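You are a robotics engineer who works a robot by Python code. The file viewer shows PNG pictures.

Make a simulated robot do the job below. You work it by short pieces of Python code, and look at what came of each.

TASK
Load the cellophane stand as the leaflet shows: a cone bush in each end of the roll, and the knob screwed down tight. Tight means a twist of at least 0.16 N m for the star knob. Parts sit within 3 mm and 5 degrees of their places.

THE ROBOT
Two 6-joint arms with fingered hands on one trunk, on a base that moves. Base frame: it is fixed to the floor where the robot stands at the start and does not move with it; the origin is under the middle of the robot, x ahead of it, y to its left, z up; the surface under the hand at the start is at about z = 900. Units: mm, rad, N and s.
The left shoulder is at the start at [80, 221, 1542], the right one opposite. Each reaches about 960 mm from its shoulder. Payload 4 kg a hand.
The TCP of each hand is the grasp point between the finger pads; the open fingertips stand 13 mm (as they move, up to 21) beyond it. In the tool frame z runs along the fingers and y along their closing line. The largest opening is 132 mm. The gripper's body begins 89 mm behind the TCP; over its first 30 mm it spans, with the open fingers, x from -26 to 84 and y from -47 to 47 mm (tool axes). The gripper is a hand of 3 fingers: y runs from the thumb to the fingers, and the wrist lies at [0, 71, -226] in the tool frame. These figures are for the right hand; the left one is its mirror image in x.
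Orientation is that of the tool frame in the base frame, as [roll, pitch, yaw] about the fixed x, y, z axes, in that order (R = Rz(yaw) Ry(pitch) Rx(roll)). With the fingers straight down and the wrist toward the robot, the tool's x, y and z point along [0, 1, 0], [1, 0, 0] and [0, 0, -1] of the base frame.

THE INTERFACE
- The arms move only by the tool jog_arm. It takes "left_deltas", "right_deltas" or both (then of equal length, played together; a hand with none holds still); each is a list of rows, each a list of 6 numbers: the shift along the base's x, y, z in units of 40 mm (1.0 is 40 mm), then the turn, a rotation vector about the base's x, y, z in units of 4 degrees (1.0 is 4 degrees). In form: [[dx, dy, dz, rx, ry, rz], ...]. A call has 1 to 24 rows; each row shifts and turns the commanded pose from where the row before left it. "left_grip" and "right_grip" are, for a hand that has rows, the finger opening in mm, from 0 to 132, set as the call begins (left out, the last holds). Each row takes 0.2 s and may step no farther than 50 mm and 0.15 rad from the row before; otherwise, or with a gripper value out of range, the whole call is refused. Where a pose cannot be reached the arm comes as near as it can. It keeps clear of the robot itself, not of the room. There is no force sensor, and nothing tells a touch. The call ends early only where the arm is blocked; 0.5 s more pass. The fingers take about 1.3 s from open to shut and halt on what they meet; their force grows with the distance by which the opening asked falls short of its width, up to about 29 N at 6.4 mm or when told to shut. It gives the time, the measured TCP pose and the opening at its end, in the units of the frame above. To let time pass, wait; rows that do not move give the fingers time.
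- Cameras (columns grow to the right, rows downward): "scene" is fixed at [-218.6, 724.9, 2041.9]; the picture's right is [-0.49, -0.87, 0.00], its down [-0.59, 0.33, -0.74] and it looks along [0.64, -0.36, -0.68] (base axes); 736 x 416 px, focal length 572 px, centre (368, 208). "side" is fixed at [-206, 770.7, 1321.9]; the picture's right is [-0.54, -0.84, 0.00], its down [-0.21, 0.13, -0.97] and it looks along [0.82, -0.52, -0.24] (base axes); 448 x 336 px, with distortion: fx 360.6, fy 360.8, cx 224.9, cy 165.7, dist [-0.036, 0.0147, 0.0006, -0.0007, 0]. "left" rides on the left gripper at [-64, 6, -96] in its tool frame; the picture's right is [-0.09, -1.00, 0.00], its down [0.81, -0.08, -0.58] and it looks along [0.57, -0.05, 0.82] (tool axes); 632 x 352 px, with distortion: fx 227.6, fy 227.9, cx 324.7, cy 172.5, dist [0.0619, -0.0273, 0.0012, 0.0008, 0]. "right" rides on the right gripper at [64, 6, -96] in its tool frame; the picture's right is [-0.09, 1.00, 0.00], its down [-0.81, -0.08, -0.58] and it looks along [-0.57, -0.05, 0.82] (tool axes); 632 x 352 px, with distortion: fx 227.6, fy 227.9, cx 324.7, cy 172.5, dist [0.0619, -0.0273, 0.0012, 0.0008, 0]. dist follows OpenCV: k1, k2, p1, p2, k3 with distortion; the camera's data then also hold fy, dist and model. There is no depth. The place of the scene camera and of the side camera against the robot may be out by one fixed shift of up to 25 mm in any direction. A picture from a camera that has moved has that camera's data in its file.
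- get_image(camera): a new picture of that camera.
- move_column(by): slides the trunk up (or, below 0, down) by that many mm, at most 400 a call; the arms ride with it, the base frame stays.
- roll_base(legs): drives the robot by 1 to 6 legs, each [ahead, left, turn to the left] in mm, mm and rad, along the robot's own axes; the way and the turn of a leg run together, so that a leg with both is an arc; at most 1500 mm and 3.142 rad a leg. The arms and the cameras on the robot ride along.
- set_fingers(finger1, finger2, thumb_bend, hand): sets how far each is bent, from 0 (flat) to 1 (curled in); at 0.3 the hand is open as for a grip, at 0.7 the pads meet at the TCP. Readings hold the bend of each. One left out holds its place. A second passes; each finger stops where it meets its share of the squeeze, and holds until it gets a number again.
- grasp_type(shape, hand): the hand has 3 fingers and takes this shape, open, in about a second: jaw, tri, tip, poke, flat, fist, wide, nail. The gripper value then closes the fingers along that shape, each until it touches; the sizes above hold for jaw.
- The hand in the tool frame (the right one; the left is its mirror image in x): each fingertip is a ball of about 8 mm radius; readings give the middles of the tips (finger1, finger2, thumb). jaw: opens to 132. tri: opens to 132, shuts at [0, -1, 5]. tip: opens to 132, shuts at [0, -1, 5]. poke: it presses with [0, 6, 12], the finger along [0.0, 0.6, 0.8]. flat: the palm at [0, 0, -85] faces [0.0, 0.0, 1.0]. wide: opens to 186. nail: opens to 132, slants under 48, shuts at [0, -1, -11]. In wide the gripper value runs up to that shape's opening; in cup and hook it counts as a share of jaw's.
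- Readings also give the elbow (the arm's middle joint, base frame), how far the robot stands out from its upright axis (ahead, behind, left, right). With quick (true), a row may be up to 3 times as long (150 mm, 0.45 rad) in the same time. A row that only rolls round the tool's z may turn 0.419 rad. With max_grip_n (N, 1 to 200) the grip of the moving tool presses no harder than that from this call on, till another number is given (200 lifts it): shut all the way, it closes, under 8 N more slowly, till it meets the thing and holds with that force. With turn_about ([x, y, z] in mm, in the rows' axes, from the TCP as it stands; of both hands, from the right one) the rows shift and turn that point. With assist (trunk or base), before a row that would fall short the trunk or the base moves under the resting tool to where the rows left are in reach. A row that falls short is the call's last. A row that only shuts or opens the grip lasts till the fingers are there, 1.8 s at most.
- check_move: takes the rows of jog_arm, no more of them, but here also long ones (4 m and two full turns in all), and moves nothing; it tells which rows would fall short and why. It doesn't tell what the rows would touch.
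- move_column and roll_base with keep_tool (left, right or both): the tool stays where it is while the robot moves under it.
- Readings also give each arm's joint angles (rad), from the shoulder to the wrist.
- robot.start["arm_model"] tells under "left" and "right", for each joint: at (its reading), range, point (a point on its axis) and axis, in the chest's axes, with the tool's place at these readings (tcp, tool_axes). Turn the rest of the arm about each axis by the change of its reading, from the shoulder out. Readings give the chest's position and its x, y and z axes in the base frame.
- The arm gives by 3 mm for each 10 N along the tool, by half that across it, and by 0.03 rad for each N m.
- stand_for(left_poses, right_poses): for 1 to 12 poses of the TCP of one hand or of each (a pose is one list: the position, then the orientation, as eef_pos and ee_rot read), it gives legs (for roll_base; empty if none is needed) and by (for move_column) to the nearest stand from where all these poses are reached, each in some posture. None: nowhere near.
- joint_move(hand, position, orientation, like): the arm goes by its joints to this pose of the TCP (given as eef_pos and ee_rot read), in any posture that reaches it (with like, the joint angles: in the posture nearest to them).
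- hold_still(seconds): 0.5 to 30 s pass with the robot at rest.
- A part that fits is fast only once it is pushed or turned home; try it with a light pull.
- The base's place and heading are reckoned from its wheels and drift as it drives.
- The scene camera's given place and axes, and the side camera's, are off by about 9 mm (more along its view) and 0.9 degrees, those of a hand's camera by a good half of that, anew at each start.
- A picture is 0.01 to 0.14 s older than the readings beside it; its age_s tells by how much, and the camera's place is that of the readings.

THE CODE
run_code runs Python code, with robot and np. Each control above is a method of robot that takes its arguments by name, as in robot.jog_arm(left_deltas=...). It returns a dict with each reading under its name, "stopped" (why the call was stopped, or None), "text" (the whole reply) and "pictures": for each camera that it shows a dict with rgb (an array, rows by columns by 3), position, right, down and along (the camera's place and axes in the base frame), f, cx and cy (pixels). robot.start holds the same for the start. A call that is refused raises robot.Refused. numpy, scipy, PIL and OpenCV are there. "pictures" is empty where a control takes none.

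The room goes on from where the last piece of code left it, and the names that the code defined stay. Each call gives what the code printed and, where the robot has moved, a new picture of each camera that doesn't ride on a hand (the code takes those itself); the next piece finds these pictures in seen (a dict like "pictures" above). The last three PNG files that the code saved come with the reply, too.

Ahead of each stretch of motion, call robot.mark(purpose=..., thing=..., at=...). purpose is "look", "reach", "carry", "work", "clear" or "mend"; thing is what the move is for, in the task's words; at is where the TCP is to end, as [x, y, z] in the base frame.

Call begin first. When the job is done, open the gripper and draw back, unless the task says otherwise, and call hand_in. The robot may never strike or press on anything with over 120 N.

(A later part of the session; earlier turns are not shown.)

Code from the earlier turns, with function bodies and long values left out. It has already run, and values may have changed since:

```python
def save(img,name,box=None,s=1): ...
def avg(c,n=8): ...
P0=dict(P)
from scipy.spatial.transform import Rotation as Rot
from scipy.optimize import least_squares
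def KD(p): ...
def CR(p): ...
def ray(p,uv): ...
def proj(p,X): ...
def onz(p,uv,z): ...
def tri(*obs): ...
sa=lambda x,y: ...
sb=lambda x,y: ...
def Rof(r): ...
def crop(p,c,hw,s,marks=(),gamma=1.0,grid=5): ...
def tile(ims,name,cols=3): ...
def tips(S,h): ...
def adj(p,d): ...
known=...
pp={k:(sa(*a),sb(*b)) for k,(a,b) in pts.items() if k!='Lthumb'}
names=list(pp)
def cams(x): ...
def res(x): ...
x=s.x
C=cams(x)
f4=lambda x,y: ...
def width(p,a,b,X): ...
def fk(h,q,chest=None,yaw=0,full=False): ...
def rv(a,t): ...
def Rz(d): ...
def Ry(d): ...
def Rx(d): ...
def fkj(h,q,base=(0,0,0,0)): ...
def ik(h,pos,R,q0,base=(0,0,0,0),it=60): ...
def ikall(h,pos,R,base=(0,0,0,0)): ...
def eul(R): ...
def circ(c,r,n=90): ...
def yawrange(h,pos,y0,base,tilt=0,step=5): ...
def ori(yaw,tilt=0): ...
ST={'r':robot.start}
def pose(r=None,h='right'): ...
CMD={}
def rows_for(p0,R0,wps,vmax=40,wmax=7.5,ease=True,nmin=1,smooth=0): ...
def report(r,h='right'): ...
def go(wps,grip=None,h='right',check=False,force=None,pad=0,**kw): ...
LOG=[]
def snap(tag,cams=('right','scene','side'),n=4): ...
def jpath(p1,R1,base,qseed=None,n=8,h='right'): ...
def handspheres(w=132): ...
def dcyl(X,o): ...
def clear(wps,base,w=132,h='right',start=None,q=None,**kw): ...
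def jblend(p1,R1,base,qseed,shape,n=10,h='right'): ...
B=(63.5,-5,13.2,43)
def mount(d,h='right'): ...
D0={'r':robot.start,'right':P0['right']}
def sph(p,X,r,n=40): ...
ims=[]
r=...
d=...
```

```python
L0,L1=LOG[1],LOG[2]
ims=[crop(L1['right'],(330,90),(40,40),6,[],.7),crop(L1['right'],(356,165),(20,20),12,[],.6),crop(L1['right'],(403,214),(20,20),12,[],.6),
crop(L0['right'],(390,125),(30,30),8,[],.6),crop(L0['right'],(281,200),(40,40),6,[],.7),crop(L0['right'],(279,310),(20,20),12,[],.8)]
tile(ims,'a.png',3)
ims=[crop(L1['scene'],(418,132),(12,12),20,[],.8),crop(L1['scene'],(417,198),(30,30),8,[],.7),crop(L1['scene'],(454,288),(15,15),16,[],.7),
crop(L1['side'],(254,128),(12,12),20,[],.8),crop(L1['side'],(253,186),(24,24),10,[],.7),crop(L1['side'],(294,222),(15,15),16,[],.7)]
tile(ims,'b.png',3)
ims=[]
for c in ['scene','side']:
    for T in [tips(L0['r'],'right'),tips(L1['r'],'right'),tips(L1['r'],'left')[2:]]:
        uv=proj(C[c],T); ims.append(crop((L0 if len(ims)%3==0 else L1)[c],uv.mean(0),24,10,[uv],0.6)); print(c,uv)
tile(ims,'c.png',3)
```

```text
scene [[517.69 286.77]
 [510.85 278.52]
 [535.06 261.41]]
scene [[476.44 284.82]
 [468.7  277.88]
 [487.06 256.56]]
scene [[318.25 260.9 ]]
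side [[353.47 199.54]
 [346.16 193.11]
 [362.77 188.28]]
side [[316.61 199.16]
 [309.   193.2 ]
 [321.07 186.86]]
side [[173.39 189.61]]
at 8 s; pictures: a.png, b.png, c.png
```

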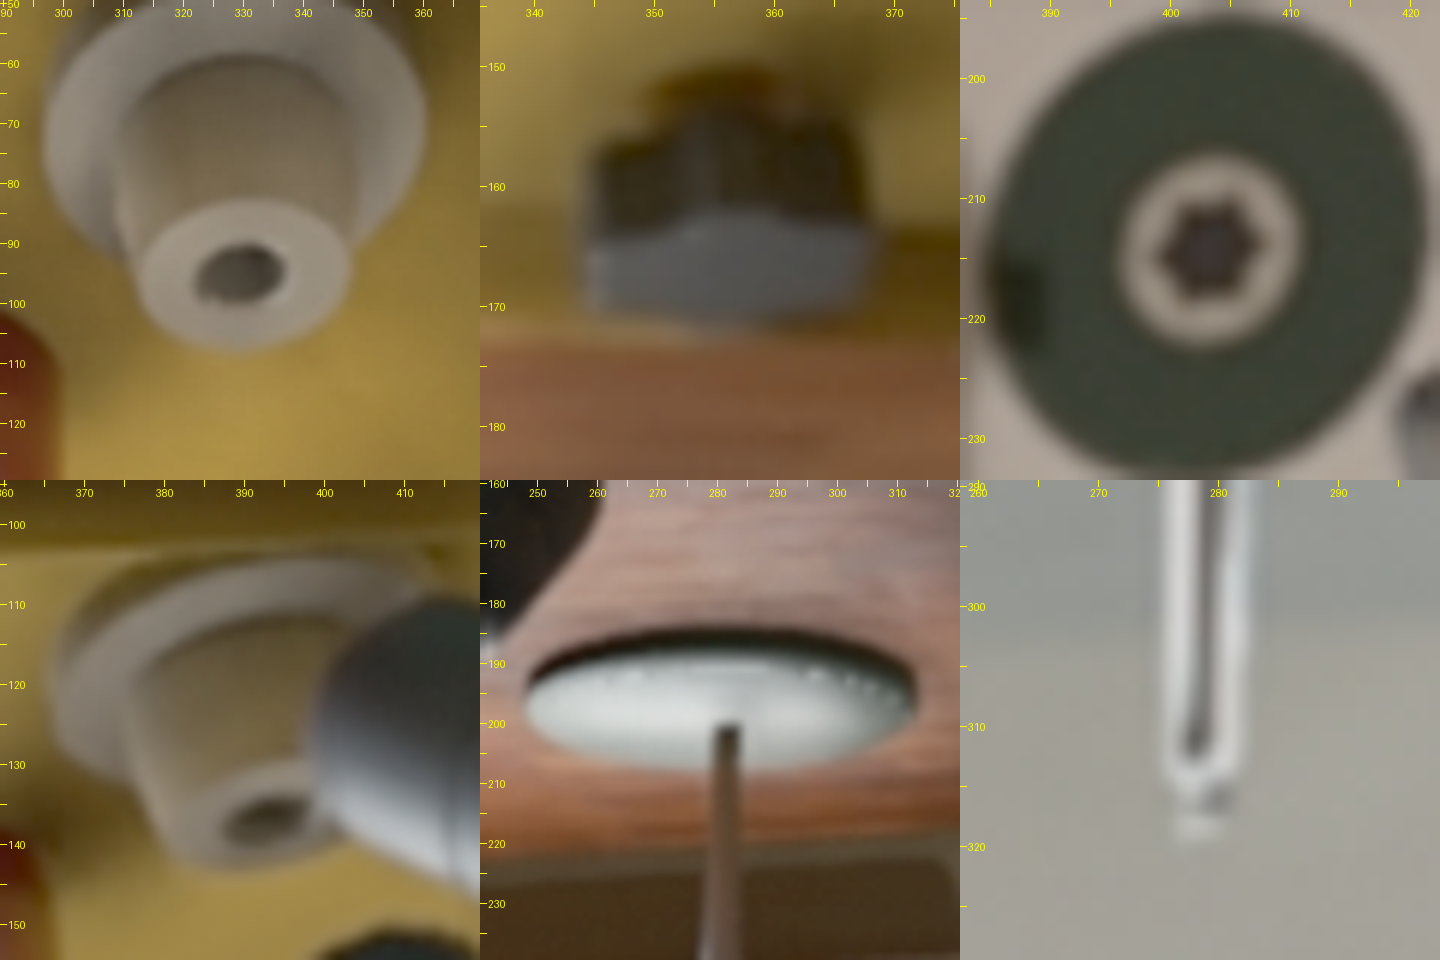

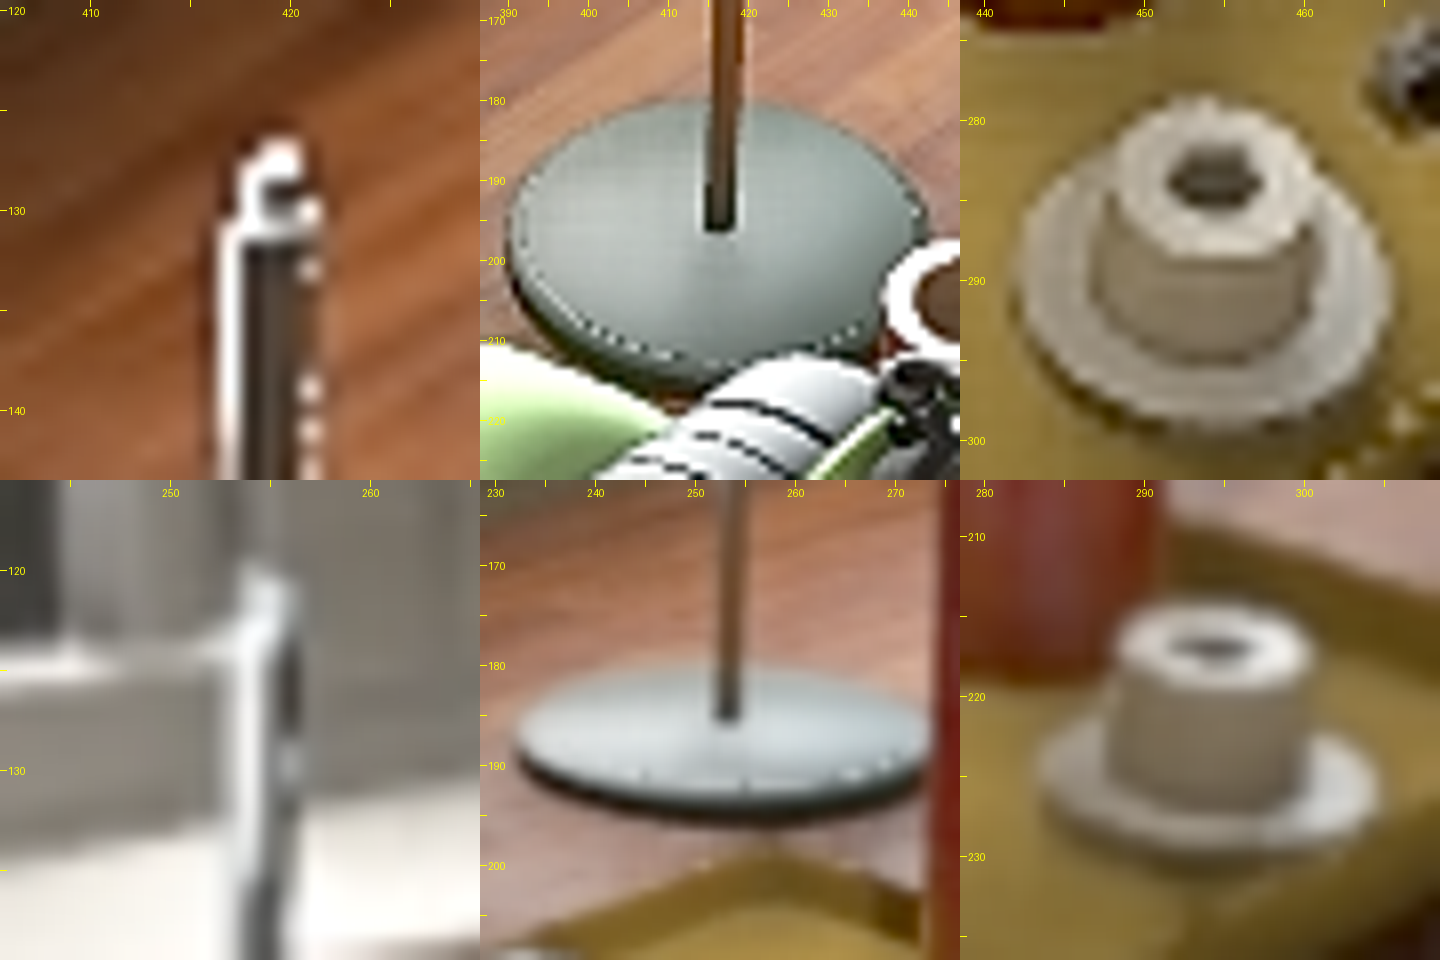

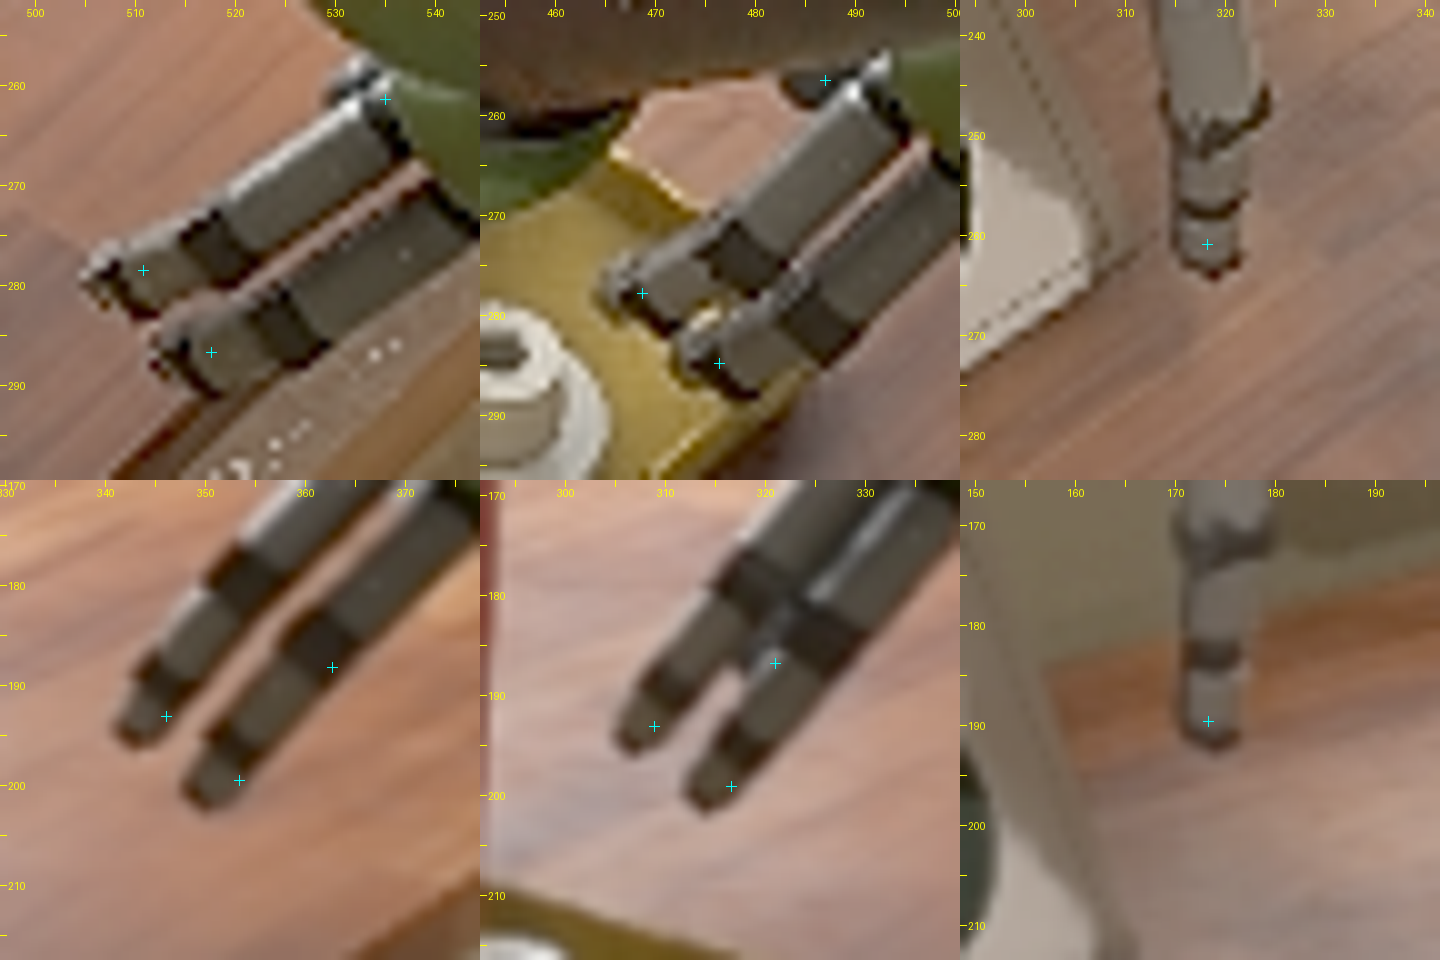

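```python
MR=np.mean([mount(d)[1] for d in [D0,L0,L1]],0); u,_,v=np.linalg.svd(MR); MR=u@v; MT=np.array([64,6,-96.])
def hpose(d,h='right'):
    p,R=pose(d['r'],h)
    if h=='right' and 'right' in d:
        R2=CR(d['right'])@MR.T; R=Rot.from_matrix([R,R2]).mean().as_matrix()
        p=(p+d['right']['position']-R@MT)/2
    return p,R
SN={'s':dict(D0,pre=True),'p0':dict(L0,pre=True),'p1':dict(L1,pre=False)}
def hcam(p,R,m):
    c=dict(P0['right']); RR=R@Rot.from_rotvec(m[3:]).as_matrix()@MR
    c.update(position=p+R@(MT+m[:3]),right=RR[:,0],down=RR[:,1],along=RR[:,2]); return c
O=[]
def ob(sn,cam,pt,uv,s=.5): O.append((sn,cam,pt,np.array(uv,float),s))
for (c,X,uv),t in zip(known,[('left',1),('left',2),('right',0),('right',1),('left',0),('left',1),('left',2),('right',0),('right',1),('right',2)]): ob('s',c,t,uv,.6)
for k in names:
    if k in('rodbase','bushA top'): continue
    w=1.0 if k.startswith('tray') else .4
    ob('s','scene',k,pp[k][0],w); ob('s','side',k,pp[k][1],w)
for sn,c,t,uv in [('p0','scene',('right',0),(515,287.2)),('p0','scene',('right',1),(508,279)),('p1','scene',('right',0),(475,284.3)),('p1','scene',('right',1),(467.2,277.4)),('p1','scene',('right',2),(485.8,256)),('p1','scene',('left',2),(318.3,260.9)),
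 ('p0','side',('right',0),(350.7,199.7)),('p0','side',('right',1),(343.6,193.4)),('p1','side',('right',0),(314.7,198.9)),('p1','side',('right',1),(307.5,193.2)),('p1','side',('left',2),(173.5,189.6))]: ob(sn,c,t,uv,.7)
for i,uv in enumerate([(480.5,120.3),(467,161.3),(190.5,163.3)]): ob('s','right',('right',i),uv,3)
for i,uv in enumerate([(416.2,126),(409.3,165.5),(244.3,159.3)]): ob('p1','right',('right',i),uv,2)
ob('s','scene','A',(454.4,283.7),.3);ob('s','side','A',(294.3,217),.3);ob('p1','right','A',(329.6,95.1),.4);ob('p0','right','A',(392.6,137.1),.6)
ob('s','scene','rodbase',(416.4,195.3),.4);ob('s','side','rodbase',(253.2,185.1),.4);ob('p0','right','rodbase',(281.6,200.9),.5)
ob('s','scene','rodtop',(419.1,128.0),.5);ob('s','side','rodtop',(255.0,120.7),.6);ob('p0','right','rodtop',(278.5,318.5),.7)
ob('p1','right','knobtop',(356.3,166.8),.5);ob('p1','right','lf_star',(403.3,214.3),.3)
ob('p1','right','lf_tr',(631-(531/2-.5),351-(93/2-.5)),1);ob('p1','right','lf_br',(631-(515/2-.5),351-(326/2-.5)),1)
X0={k:x[15+3*i:18+3*i] for i,k in enumerate(names)}; X0['A']=X0['bushA top']; X0['rodtop']=np.array([823,-37,1162.])
def BA(verbose=True):
    global C,MC,XP,HP
    pn=sorted({o[2] for o in O if isinstance(o[2],str)}); sn=list(SN)
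    base={s:{h:hpose(SN[s],h) for h in['left','right']} for s in sn}
    def unpack(x):
        Cc=cams(x[:15]); m=x[15:21]; dr=x[21:24]; H={}
        for i,s in enumerate(sn):
            H[s]={}
            for h in['left','right']:
                p,R=base[s][h]
                if h=='right': e=x[24+6*i:30+6*i]; p=p+e[:3]; R=Rot.from_rotvec(e[3:]).as_matrix()@R
                if SN[s].get('pre'): Q=Rz(np.degrees(dr[2])); p=Q@p+[dr[0],dr[1],0]; R=Q@R
                H[s][h]=(p,R)
        n=24+6*len(sn); return Cc,m,H,{k:x[n+3*i:n+3+3*i] for i,k in enumerate(pn)}
    def res(x,parts=False):
        Cc,m,H,X=unpack(x); r=[x[:3]/6,x[3:6]/.01,x[6:9]/6,x[9:12]/.01,x[12:15]/12,m[:3]/3.5,m[3:]/.006,x[21:23]/2.5,[x[23]/.004]]
        r.append(x[24:24+6*len(sn)]/np.tile([.9,.9,.9,.0015,.0015,.0015],len(sn)))
        r+=[[(X['lf_br'][2]-X['lf_bl'][2])/1],(X['rodtop']-X['rodbase'])[:2]/.3]
        hc={s:hcam(*H[s]['right'],m) for s in sn}; e=[]
        for s,c,t,uv,sg in O:
            if isinstance(t,str): Y=X[t]
            else: Y=H[s][t[0]][0]+H[s][t[0]][1]@np.array(SN[s]['r'][t[0]+'_fingertips'][t[1]])
            e.append((proj(hc[s] if c=='right' else Cc[c],Y)[0]-uv)/sg)
        if parts: return e
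        return np.concatenate(r+e)
    s=least_squares(res,np.r_[np.zeros(24+6*len(sn)),np.concatenate([X0[k] for k in pn])],x_scale='jac')
    C,MC,HP,XP=unpack(s.x); X0.update(XP)
    cov=np.sqrt(np.diag(np.linalg.inv(s.jac.T@s.jac)))
    print('cost',s.cost,'mount',MC*[1,1,1,57.3,57.3,57.3],'+-',cov[15:21]*[1,1,1,57.3,57.3,57.3],'drift',s.x[21:24]*[1,1,57.3])
    n=24+6*len(sn)
    for i,k in enumerate(pn): print(k,XP[k],'+-',cov[n+3*i:n+3+3*i])
    for o,e in zip(O,res(s.x,True)):
        if np.abs(e).max()>1.5: print('  big',o[:3],e*o[4])
BA()
```

```text
cost 15.771172853501849 mount [-2.57 -2.07 -3.91  0.1  -0.27 -0.17] +- [0.67 0.77 0.97 0.22 0.18 0.2 ] drift [-0.92  0.55  0.01]
A [480.86  76.11 935.91] +- [1.12 0.93 0.93]
bushB top [491.75 172.11 937.12] +- [2.24 1.84 2.2 ]
knobtop [617.8  193.22 930.03] +- [1.52 1.14 1.24]
lf_bl [662.2  748.37 902.51] +- [2.98 1.76 2.15]
lf_br [764.99 340.47 902.63] +- [2.54 1.55 2.01]
lf_star [772.81 430.5  959.51] +- [2.27 1.41 1.71]
lf_tr [ 905.34  377.45 1164.35] +- [2.99 1.69 1.77]
rodbase [827.07 -38.5  916.03] +- [2.39 1.99 1.93]
rodtop [ 827.09  -38.45 1159.61] +- [2.39 1.99 1.49]
rolltop [ 563.59   50.51 1124.9 ] +- [2.29 2.03 1.75]
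tray left [632.64 296.34 916.63] +- [6.01 3.54 5.38]
tray near [398.41 240.04 920.31] +- [4.29 3.59 4.8 ]
tray right [459.99 -13.18 918.37] +- [4.89 5.23 5.36]
at 8 s; pictures: none, as the robot has not moved
```

```python
from scipy.ndimage import map_coordinates, gaussian_filter
def cam_of(sn): return dict(hcam(*HP[sn]['right'],MC),rgb=SN[sn]['right']['rgb'])
def edges(img,uv,nrm,rng=3,sig=.7):
    I=[gaussian_filter(img[...,k].astype(float),sig) for k in range(3)]
    t=np.arange(-rng,rng+.01,.1); out=[];st=[]
    for p,n in zip(uv,nrm):
        q=p+np.outer(t,n); g=np.sqrt(sum(np.gradient(map_coordinates(i,[q[:,1],q[:,0]],order=3,mode='nearest',prefilter=False),t)**2 for i in I))
        k=np.argmax(g); out.append(q[k]); st.append(g[k] if 0<k<len(t)-1 else 0)
    return np.array(out),np.array(st)
def frame(ax):
    ax=np.array(ax,float);ax/=np.linalg.norm(ax);a=np.array([1.,0,0]);a=a-ax*(a@ax);a/=np.linalg.norm(a);return a,np.cross(ax,a),ax
def arc(cam,c,r,a0,a1,n=20,ax=(0,0,1)):
    # angles in degrees, 0 = the side facing the camera
    a,b,ax=frame(ax); v=cam['position']-np.array(c); t0=np.arctan2(v@b,v@a); t=t0+np.radians(np.linspace(a0,a1,n))
    return proj(cam,np.array(c)+r*(np.outer(np.cos(t),a)+np.outer(np.sin(t),b)))
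def sil(cam,c0,r0,c1,r1,side,n=12,s0=0.1,s1=.9):
    c0=np.array(c0,float);c1=np.array(c1,float); a,b,ax=frame(c1-c0); Lh=np.linalg.norm(c1-c0); v=cam['position']-c0
    t0=np.arctan2(v@b,v@a); dd=np.hypot(v@a,v@b); t=t0+side*np.arccos(np.clip((r0+(r1-r0)/Lh*(v@ax))/dd,-1,1)); u=np.cos(t)*a+np.sin(t)*b
    s=np.linspace(s0,s1,n)[:,None]; return proj(cam,c0+(c1-c0)*s+u*(r0+(r1-r0)*s))
def normals(uv):
    g=np.gradient(uv,axis=0); g/=np.linalg.norm(g,axis=1)[:,None]; return np.c_[-g[:,1],g[:,0]]
def fit(model,x0,prior=None,rngs=(4,2.5,1.5),minst=1.5,verbose=True):
    # model(x) -> list of (image, curve)
    x=np.array(x0,float); x00=x.copy()
    for rg in rngs:
        M=model(x); N=[normals(c) for im,c in M]; E=[edges(im,c,n,rg) for (im,c),n in zip(M,N)]
        def res(x):
            r=[((c-e)*n).sum(1)[s>minst]/.4 for (im,c),n,(e,s) in zip(model(x),N,E)]
            if prior is not None: r.append((x-x00)/np.array(prior))
            return np.concatenate(r)
        s=least_squares(res,x,loss='soft_l1',x_scale='jac'); x=s.x
    if verbose:
        print('fit',x,'+-',np.sqrt(np.diag(np.linalg.pinv(s.jac.T@s.jac))))
        print('  per curve',[(round(float(np.median(((c-e)*n).sum(1)[st>minst])),2) if (st>minst).any() else None,int((st>minst).sum())) for (im,c),n,(e,st) in zip(model(x),N,E)])
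    return x
def overlay(img,curves,name=None,s=8,gamma=.7,mg=12,flip=False):
    a=np.vstack(curves); lo=a.min(0)-mg; hi=a.max(0)+mg; hw=((hi-lo)/2).astype(int); s=int(max(1,min(s,1200/(2*hw.max()))))
    im=crop(img,(lo+hi)/2,hw,s,[np.vstack([c,c]) for c in curves],gamma)
    if flip: im=im.rotate(180)
    if name: im.save(name)
    return im
cm=cam_of('p1'); im=cm['rgb']
def mA(x):
    c=np.array([x[0],x[1],935.9]); z=np.array([0,0,1.]); r1,r2,h,rf,tf,rb=x[2:]
    return [(im,arc(cm,c,r1,-180,180,40)),(im,arc(cm,c,rb,-180,180,20)),(im,arc(cm,c-h*z,r2,-70,70)),(im,arc(cm,c-h*z,rf,-130,130,40)),(im,arc(cm,c-(h+tf)*z,rf,-60,60)),
            (im,sil(cm,c-h*z,r2,c,r1,1)),(im,sil(cm,c-h*z,r2,c,r1,-1))]
xa=fit(mA,[480.9,76.1,15.8,19.5,26,29.5,6,7])
overlay(im,[c for i,c in mA(xa)],'a.png',12)
```

```text
fit [481.81  77.01  15.7   18.94  23.54  29.18   8.17   6.33] +- [0.1  0.08 0.07 0.11 0.18 0.08 0.24 0.21]
  per curve [(0.0, 39), (0.15, 20), (0.21, 20), (-0.06, 40), (0.13, 16), (-0.58, 12), (0.49, 11)]
at 8 s; pictures: a.png
```

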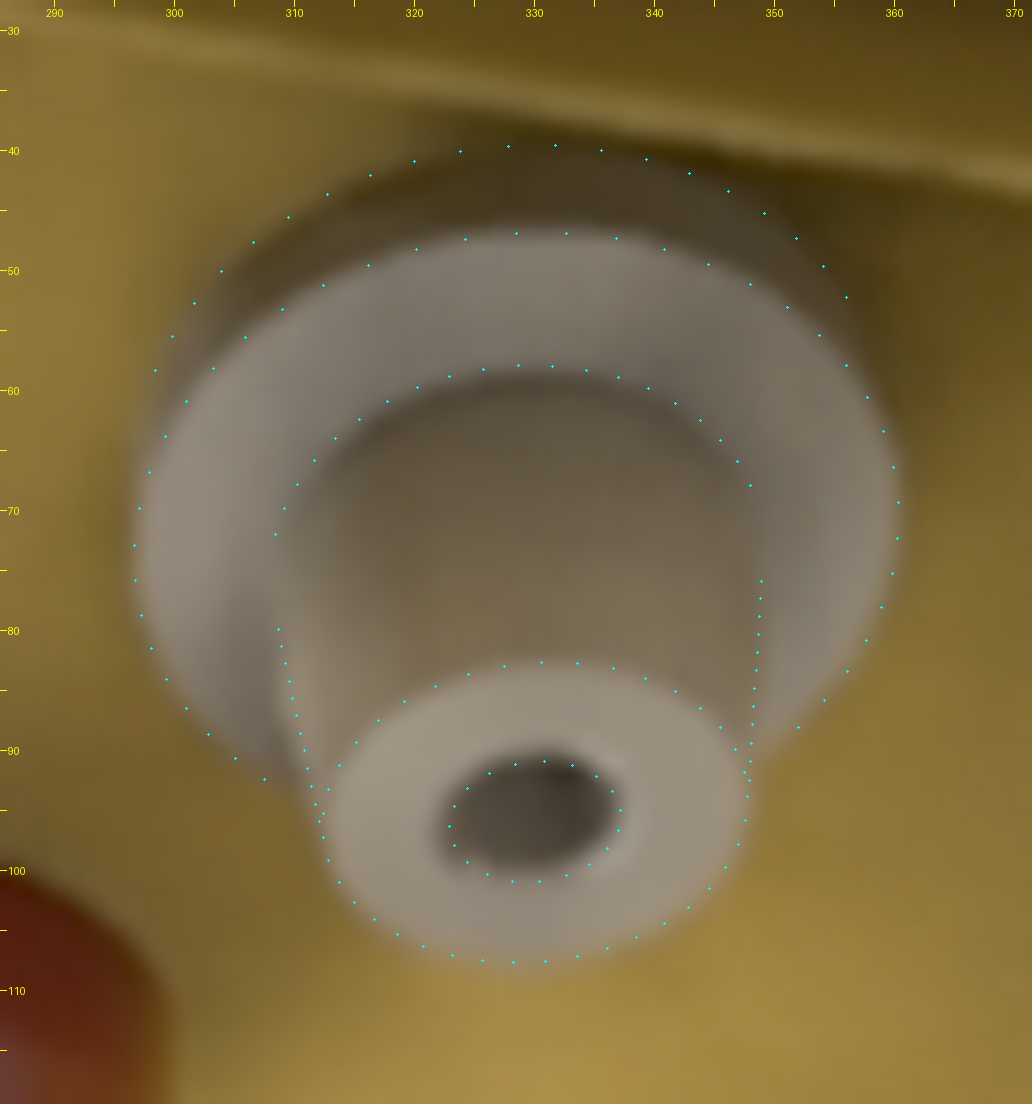

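```python
CMD['right']=HP['p1']['right']; print(CMD['right'][0])
RA=ori(120,31); GP=np.array([0,0,4.5])
gA=np.array([481.6,76.8,928.3])-RA@GP; print(gA)
wp=[(gA-35*RA[:,2],RA)]
robot.mark(purpose='reach',thing='lower cone bush',at=gA.tolist())
r=go(wp,grip=60,vmax=25)
def shot(tag,cams=('right','scene','side'),flip=True):
    d=snap(tag,cams); SN[tag]=dict(d); d['cmd']=CMD.get('right'); p,R=hpose(d)
    if d['cmd']: print('best pose',p,'vs cmd',p-d['cmd'][0],np.degrees(Rot.from_matrix(R@d['cmd'][1].T).as_rotvec()),'fk',fkj('right',d['r']['right_joint angles'],B)[0]-d['cmd'][0])
    print('tips',d['r']['right_fingertips'],d['r']['right_bend'])
    HP[tag]={'right':(p,R)}
    save(d['right']['rgb'][::-1,::-1] if flip else d['right']['rgb'],'r.png',None,2); return cam_of(tag)
cm=shot('a1'); im=cm['rgb']
xa1=fit(mA,xa,prior=[3,3,.3,.3,.5,.3,.5,.3],rngs=(6,3,1.5))
overlay(im,[c for i,c in mA(xa1)],'a.png',8)
```

```text
[ 434.62   45.84 1024.41]
[479.59  75.64 932.16]
t 10.0 stopped None pos [462.4  66.4 960.7] err [-1.58 -0.23 -1.46] rot [-0.07 -0.04 -0.05] w 59.7 q [-0.89, -0.208, 0.0, 1.726, -0.857, -1.573, -0.749] chest [68.3, -2.3, 1584.8]
best pose [462.72  66.97 960.99] vs cmd [-1.26  0.34 -1.17] [-0.12 -0.13 -0.  ] fk [-1.08 -1.47 -3.  ]
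tips [[11.9, 38.6, 4.7], [-12.5, 37.9, 5.3], [0.5, -37.6, 4.4]] [0.52, 0.52, 0.52]
fit [481.74  78.66  15.75  18.92  23.82  29.21   8.02   6.44] +- [0.1  0.07 0.07 0.1  0.13 0.06 0.14 0.17]
  per curve [(0.04, 39), (0.02, 19), (0.43, 17), (-0.0, 39), (0.12, 17), (-0.88, 11), (0.31, 12)]
at 10 s; pictures: scene, side, r.png, a.png
```

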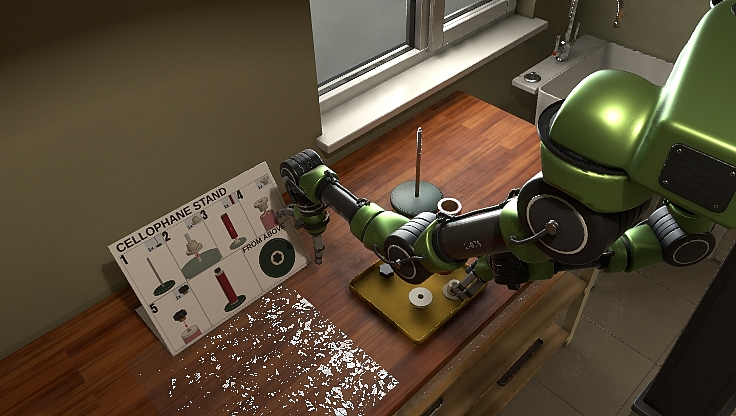

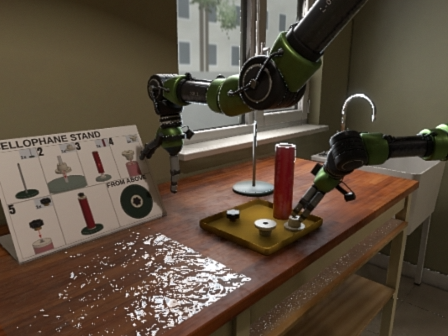

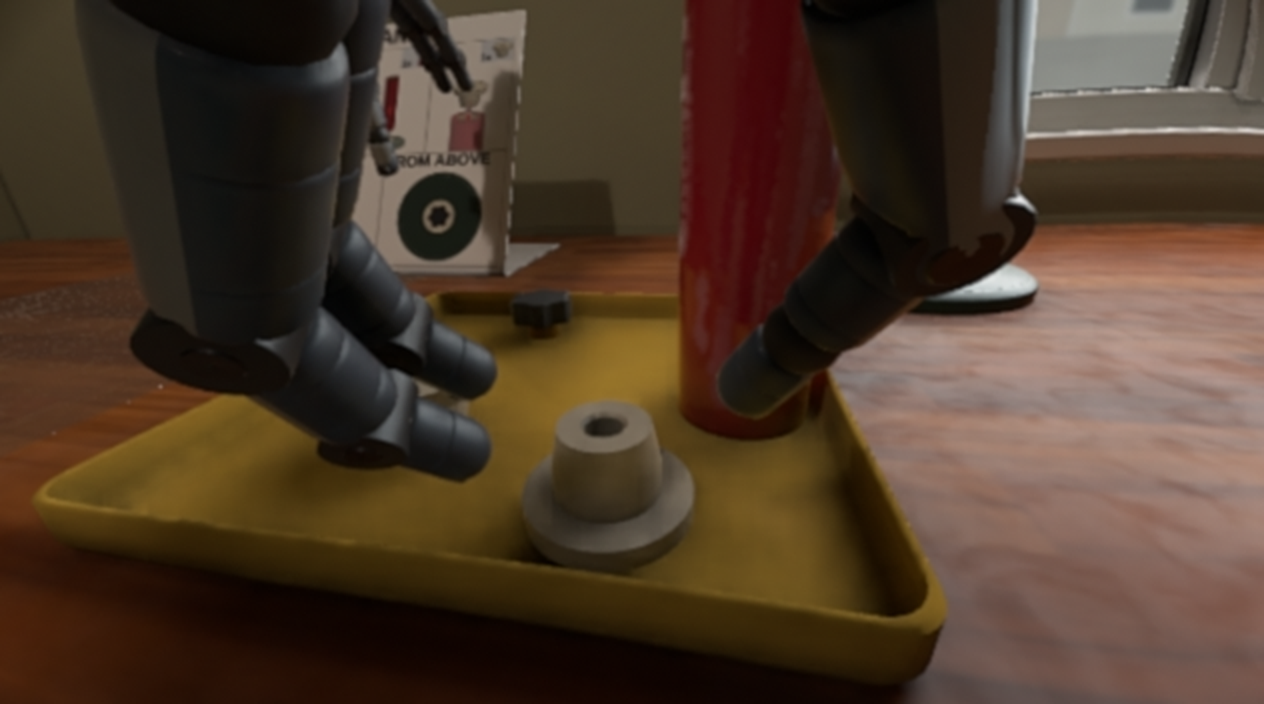

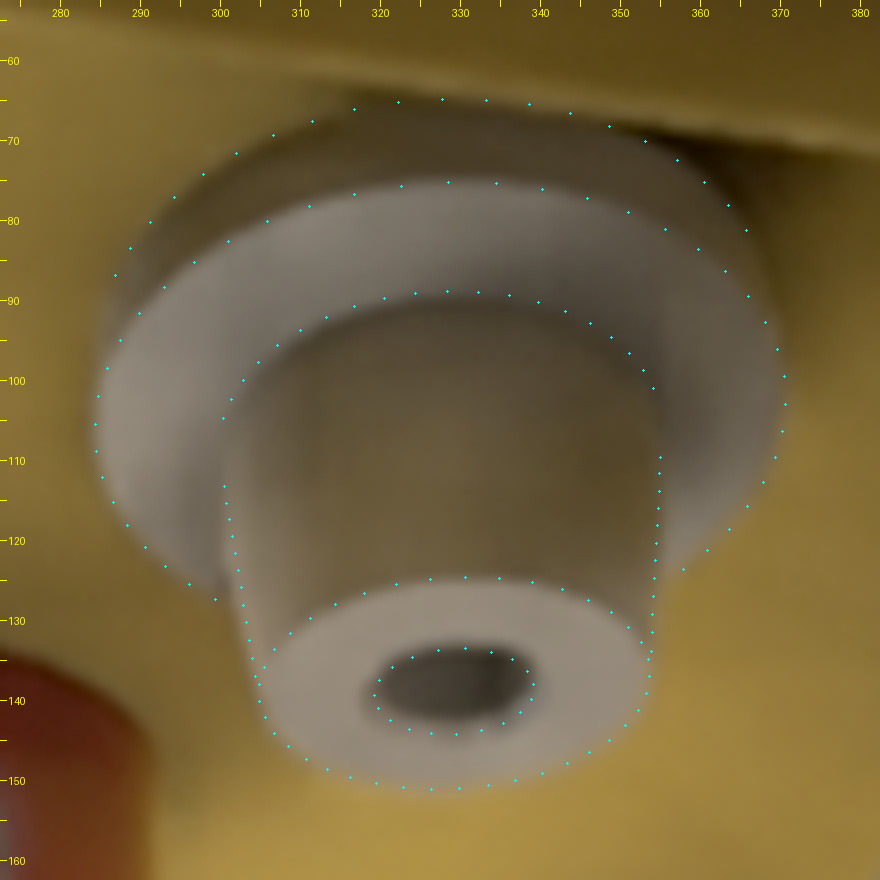

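```python
def rel(tag,target): return CMD['right'][0]+np.array(target)-HP[tag]['right'][0]
g=rel('a1',np.array([481.74,78.66,928.3])-RA@GP); print(g)
r=go([(g,RA)],vmax=12)
cm=shot('a2'); im=cm['rgb']
xa2=fit(mA,xa1,prior=[3,3,.3,.3,.5,.3,.5,.3],rngs=(5,3,1.5))
overlay(im,[c for i,c in mA(xa2)],'a.png',8,mg=40)
T=HP['a2']['right'][0]+np.array(ST['r']['right_fingertips'])@HP['a2']['right'][1].T; print(T,(T[0]+T[1])/4+T[2]/2)
```

```text
[480.99  77.16 933.32]
t 11.5 stopped None pos [479.6  76.3 932. ] err [-1.39 -0.86 -1.32] rot [-0.07 -0.04 -0.05] w 59.6 q [-0.855, -0.148, 0.0, 1.59, -0.862, -1.496, -0.712] chest [68.5, -2.1, 1584.8]
best pose [480.03  76.37 932.75] vs cmd [-0.97 -0.79 -0.57] [-0.05 -0.1  -0.04] fk [-0.37 -1.16 -1.33]
tips [[11.9, 38.6, 4.7], [-12.5, 37.9, 5.3], [0.5, -37.6, 4.4]] [0.52, 0.52, 0.52]
fit [481.05  77.52  15.59  18.42  23.75  28.91   7.94   6.08] +- [0.1  0.06 0.06 0.08 0.1  0.05 0.12 0.23]
  per curve [(0.12, 39), (-0.3, 12), (0.14, 19), (-0.02, 38), (-0.06, 15), (-0.34, 10), (0.55, 12)]
[[454.03 105.92 922.52]
 [472.75 115.92 934.6 ]
 [500.4   44.71 928.79]] [481.89  77.81 928.67]
at 11 s; pictures: scene, side, r.png, a.png
```

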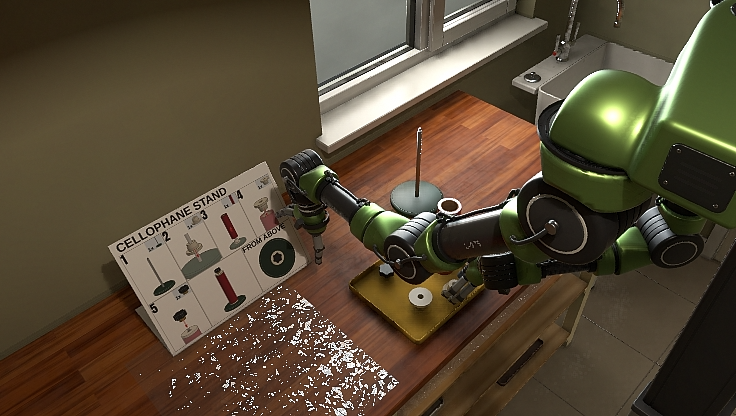

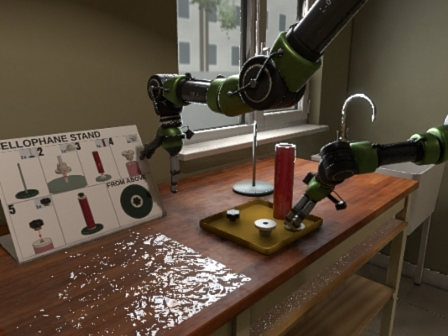

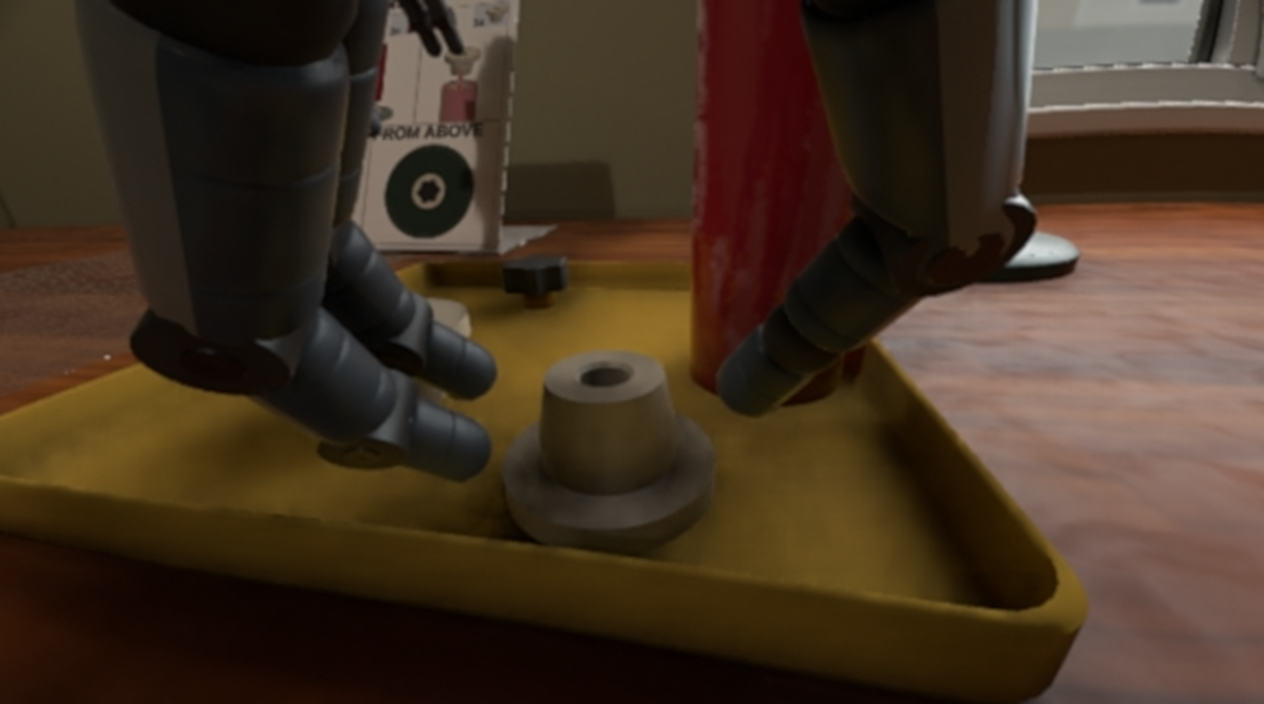

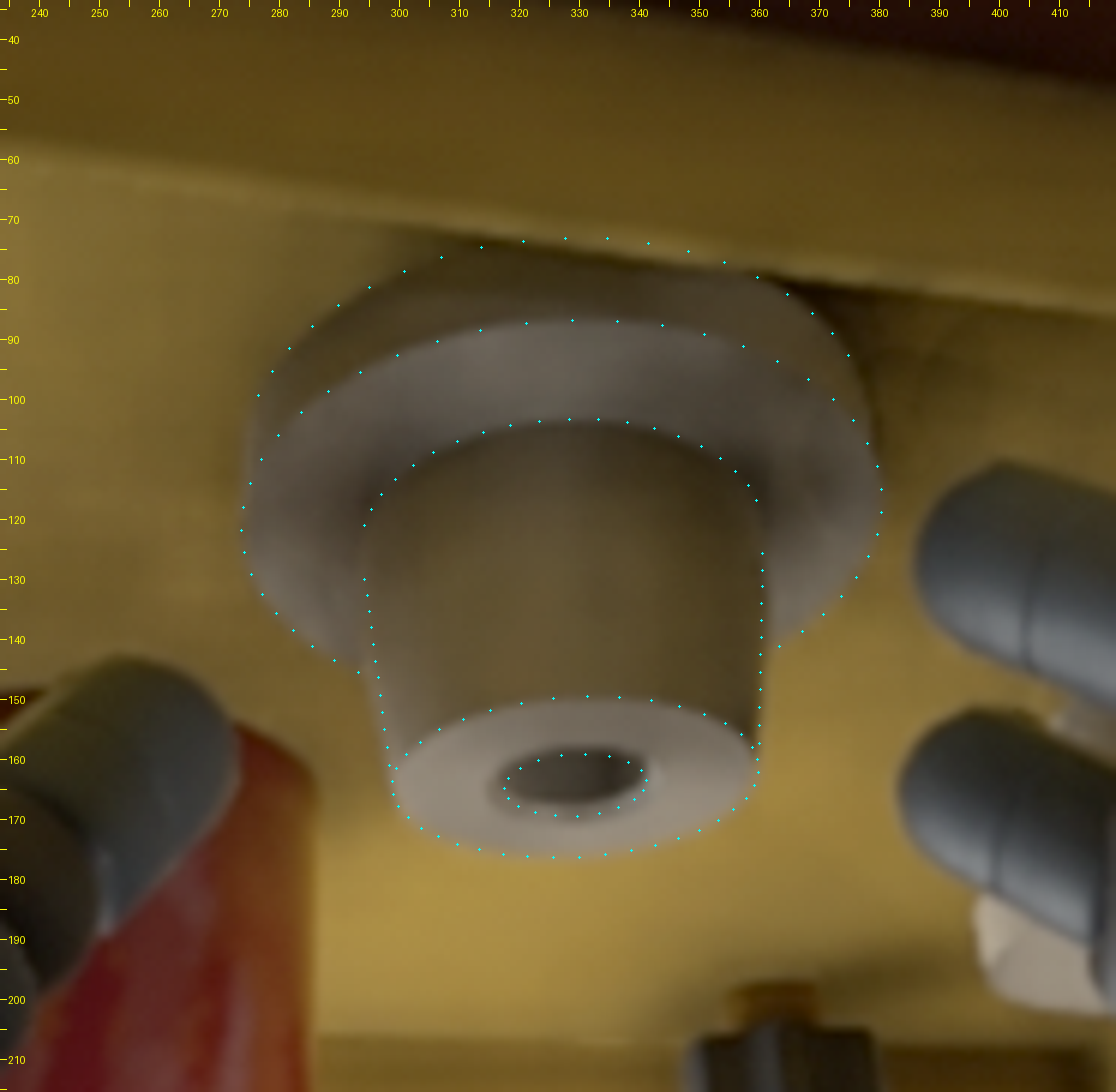

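```python
print(proj(cm,T),proj(cm,[[481.05,77.5,z] for z in (935.9,928.5,922,912)]))
overlay(im,[sph(cm,t,8) for t in T]+[arc(cm,[481.05,77.5,928.5],16.7,-110,110,30)],'a.png',7)
```

```text
[[404.86 126.05]
 [398.13 166.9 ]
 [257.84 158.15]] [[329.39 164.65]
 [328.67 152.  ]
 [328.06 141.38]
 [327.18 125.87]]
at 11 s; pictures: a.png
```

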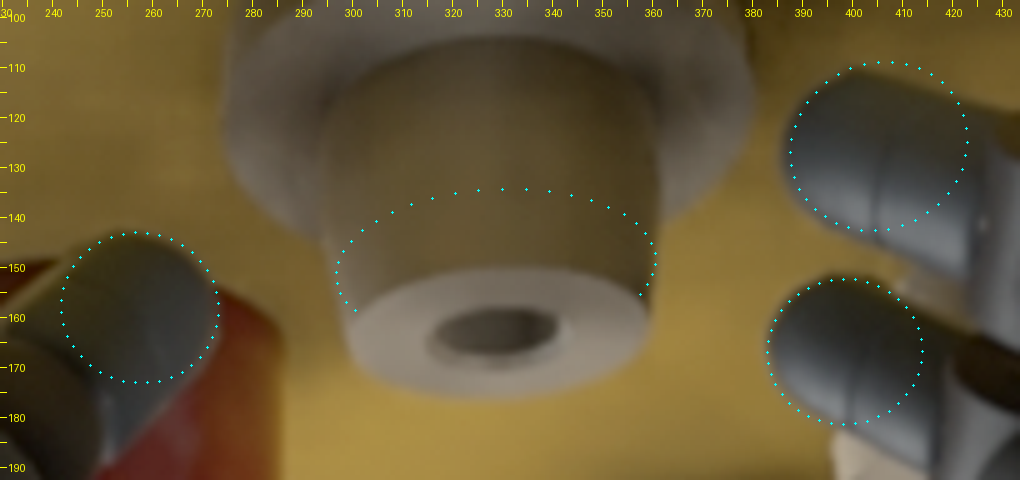

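```python
r=go([(CMD['right'][0]+[0,0,-1.0],RA)],grip=0,force=18,pad=5)
cm=shot('a3'); im=cm['rgb']
BS=dict(r1=15.75,r2=18.8,h=23.8,rf=29.2,tf=8.0)
def mAh(x):
    c=x[:3]; z=np.array([x[3],x[4],1.]); z/=np.linalg.norm(z); r1,r2,h,rf,tf=BS.values()
    return [(im,arc(cm,c,r1,-75,75,25,z)),(im,arc(cm,c,r1,115,245,25,z)),(im,arc(cm,c-h*z,r2,-40,40,10,z)),(im,arc(cm,c-h*z,rf,-60,85,40,z))]+([(im,arc(cm,c-(h+tf)*z,rf,-70,70,30,z))] if FB else [])
FB=False
xh=fit(mAh,[481.9,78,935.5,0,0],prior=[3,3,3,.1,.1],rngs=(6,3,1.5))
overlay(im,[c for i,c in mAh(xh)],'a.png',8,mg=25)
```

```text
t 13.3 stopped None pos [479.7  78.  932.6] err [-1.29  0.84  0.28] rot [-0.07 -0.04 -0.05] w 33.2 q [-0.857, -0.145, 0.0, 1.585, -0.862, -1.496, -0.71] chest [68.4, -2.1, 1584.8]
best pose [480.26  78.01 932.51] vs cmd [-0.74  0.86  0.18] [-0.03 -0.1  -0.  ] fk [-0.52  0.   -1.08]
tips [[11.6, 28.3, 4.9], [-11.5, 16.8, 6.8], [0.1, -27.2, 3.2]] [0.58, 0.65, 0.58]
fit [483.69  76.56 936.21   0.01   0.  ] +- [0.12 0.07 0.09 0.   0.  ]
  per curve [(0.12, 25), (0.03, 25), (0.26, 10), (-0.13, 37)]
at 13 s; pictures: scene, side, r.png, a.png
```

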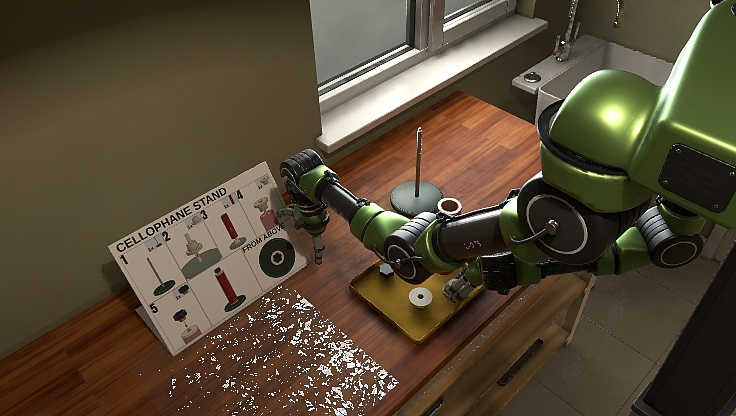

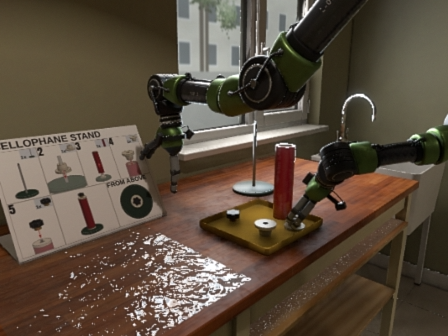

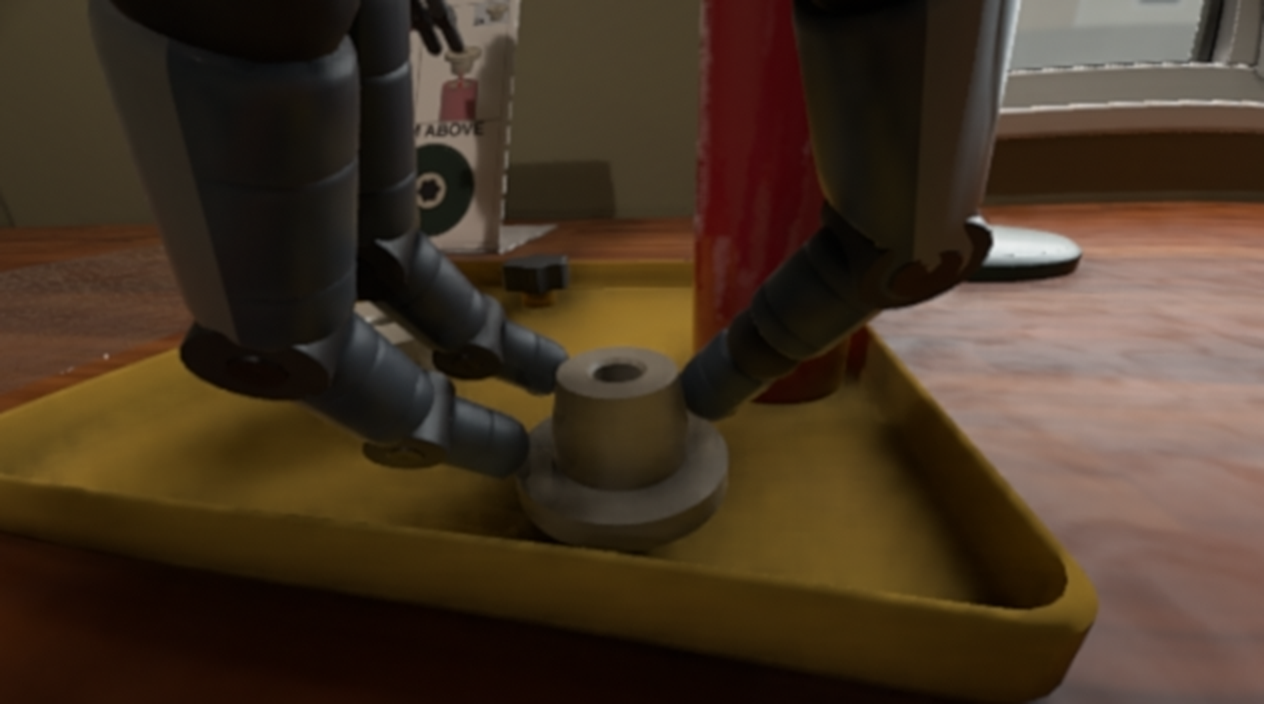

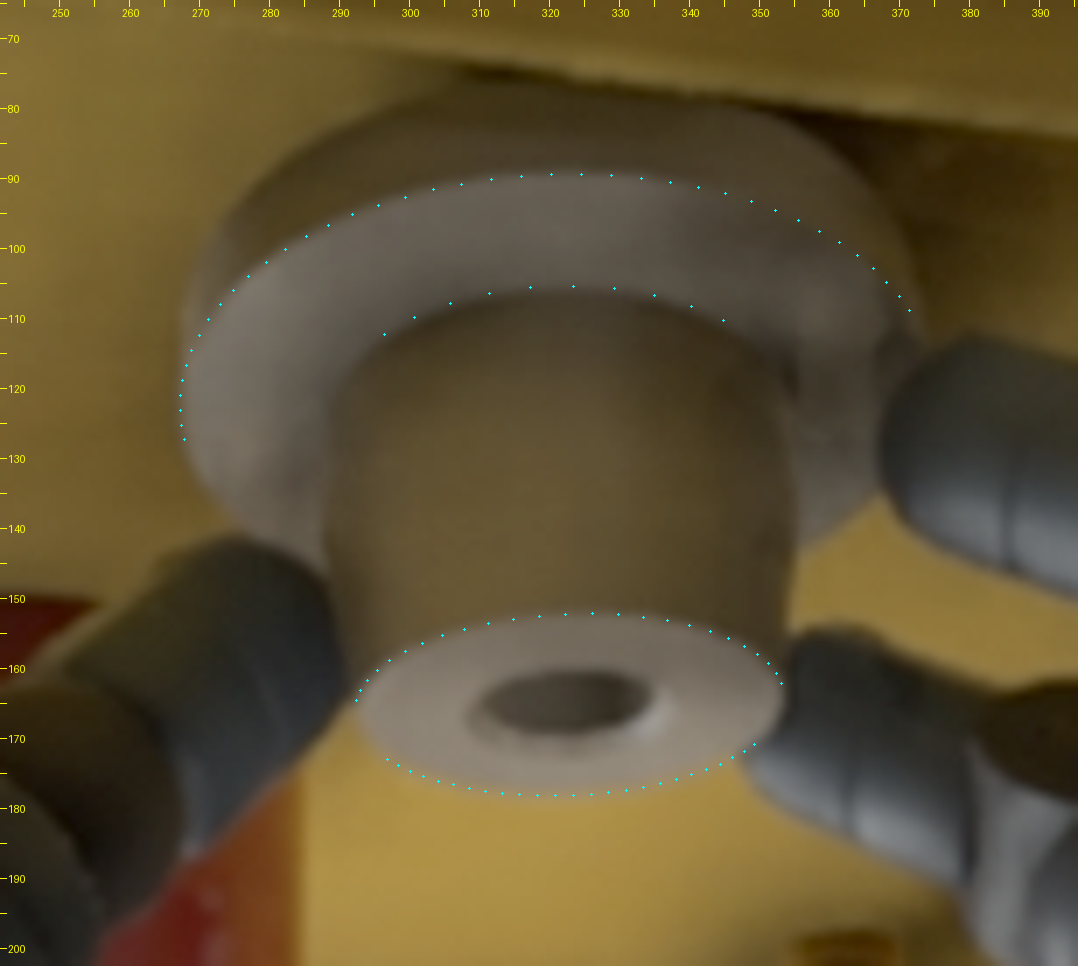

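```python
T=HP['a3']['right'][0]+np.array(ST['r']['right_fingertips'])@HP['a3']['right'][1].T; print(T-xh[:3],np.linalg.norm((T-xh[:3])[:,:2],axis=1))
robot.mark(purpose='carry',thing='lower cone bush',at=[825,-40,945])
def intool(tag,X): p,R=HP[tag]['right']; return R.T@(np.array(X)-p)
def inworld(tag,X): p,R=HP[tag]['right']; return p+R@np.array(X)
ct=intool('a3',xh[:3]); print(ct)
r=go([(CMD['right'][0]+[0,0,35],RA)],vmax=12)
cm=shot('a4'); im=cm['rgb']; FB=True
xh=fit(mAh,np.r_[inworld('a4',ct),0,0],prior=[3,3,3,.1,.1],rngs=(6,3,1.5)); print(np.degrees(xh[3:]),intool('a4',xh[:3]))
overlay(im,[c for i,c in mAh(xh)],'a.png',8,mg=25)
```

```text
[[-23.99  22.25 -13.93]
 [ -0.26  22.68  -3.62]
 [ 11.53 -21.32  -6.46]] [32.72 22.69 24.24]
[-3.83 -2.98 -2.01]
t 15.0 stopped None pos [480.2  76.7 966. ] err [-0.79 -0.46 -1.32] rot [-0.07 -0.04 -0.05] w 27.1 q [-0.853, -0.164, 0.0, 1.705, -0.859, -1.559, -0.791] chest [68.5, -2.2, 1584.8]
best pose [481.11  77.11 967.15] vs cmd [ 0.11 -0.05 -0.17] [-0.07 -0.05 -0.05] fk [ 0.23 -1.19 -1.65]
tips [[12.0, 21.2, 3.8], [-12.0, 15.0, 5.3], [-0.4, -22.3, 3.3]] [0.62, 0.66, 0.61]
fit [480.66  74.97 973.34  -0.13  -0.12] +- [0.16 0.11 0.13 0.01 0.01]
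  per curve [(-0.14, 11), (0.06, 12), (0.3, 6), (-0.1, 12), (0.07, 28)]
[-7.61 -6.73] [-1.94 -1.64 -6.05]
at 15 s; pictures: scene, side, r.png, a.png
```

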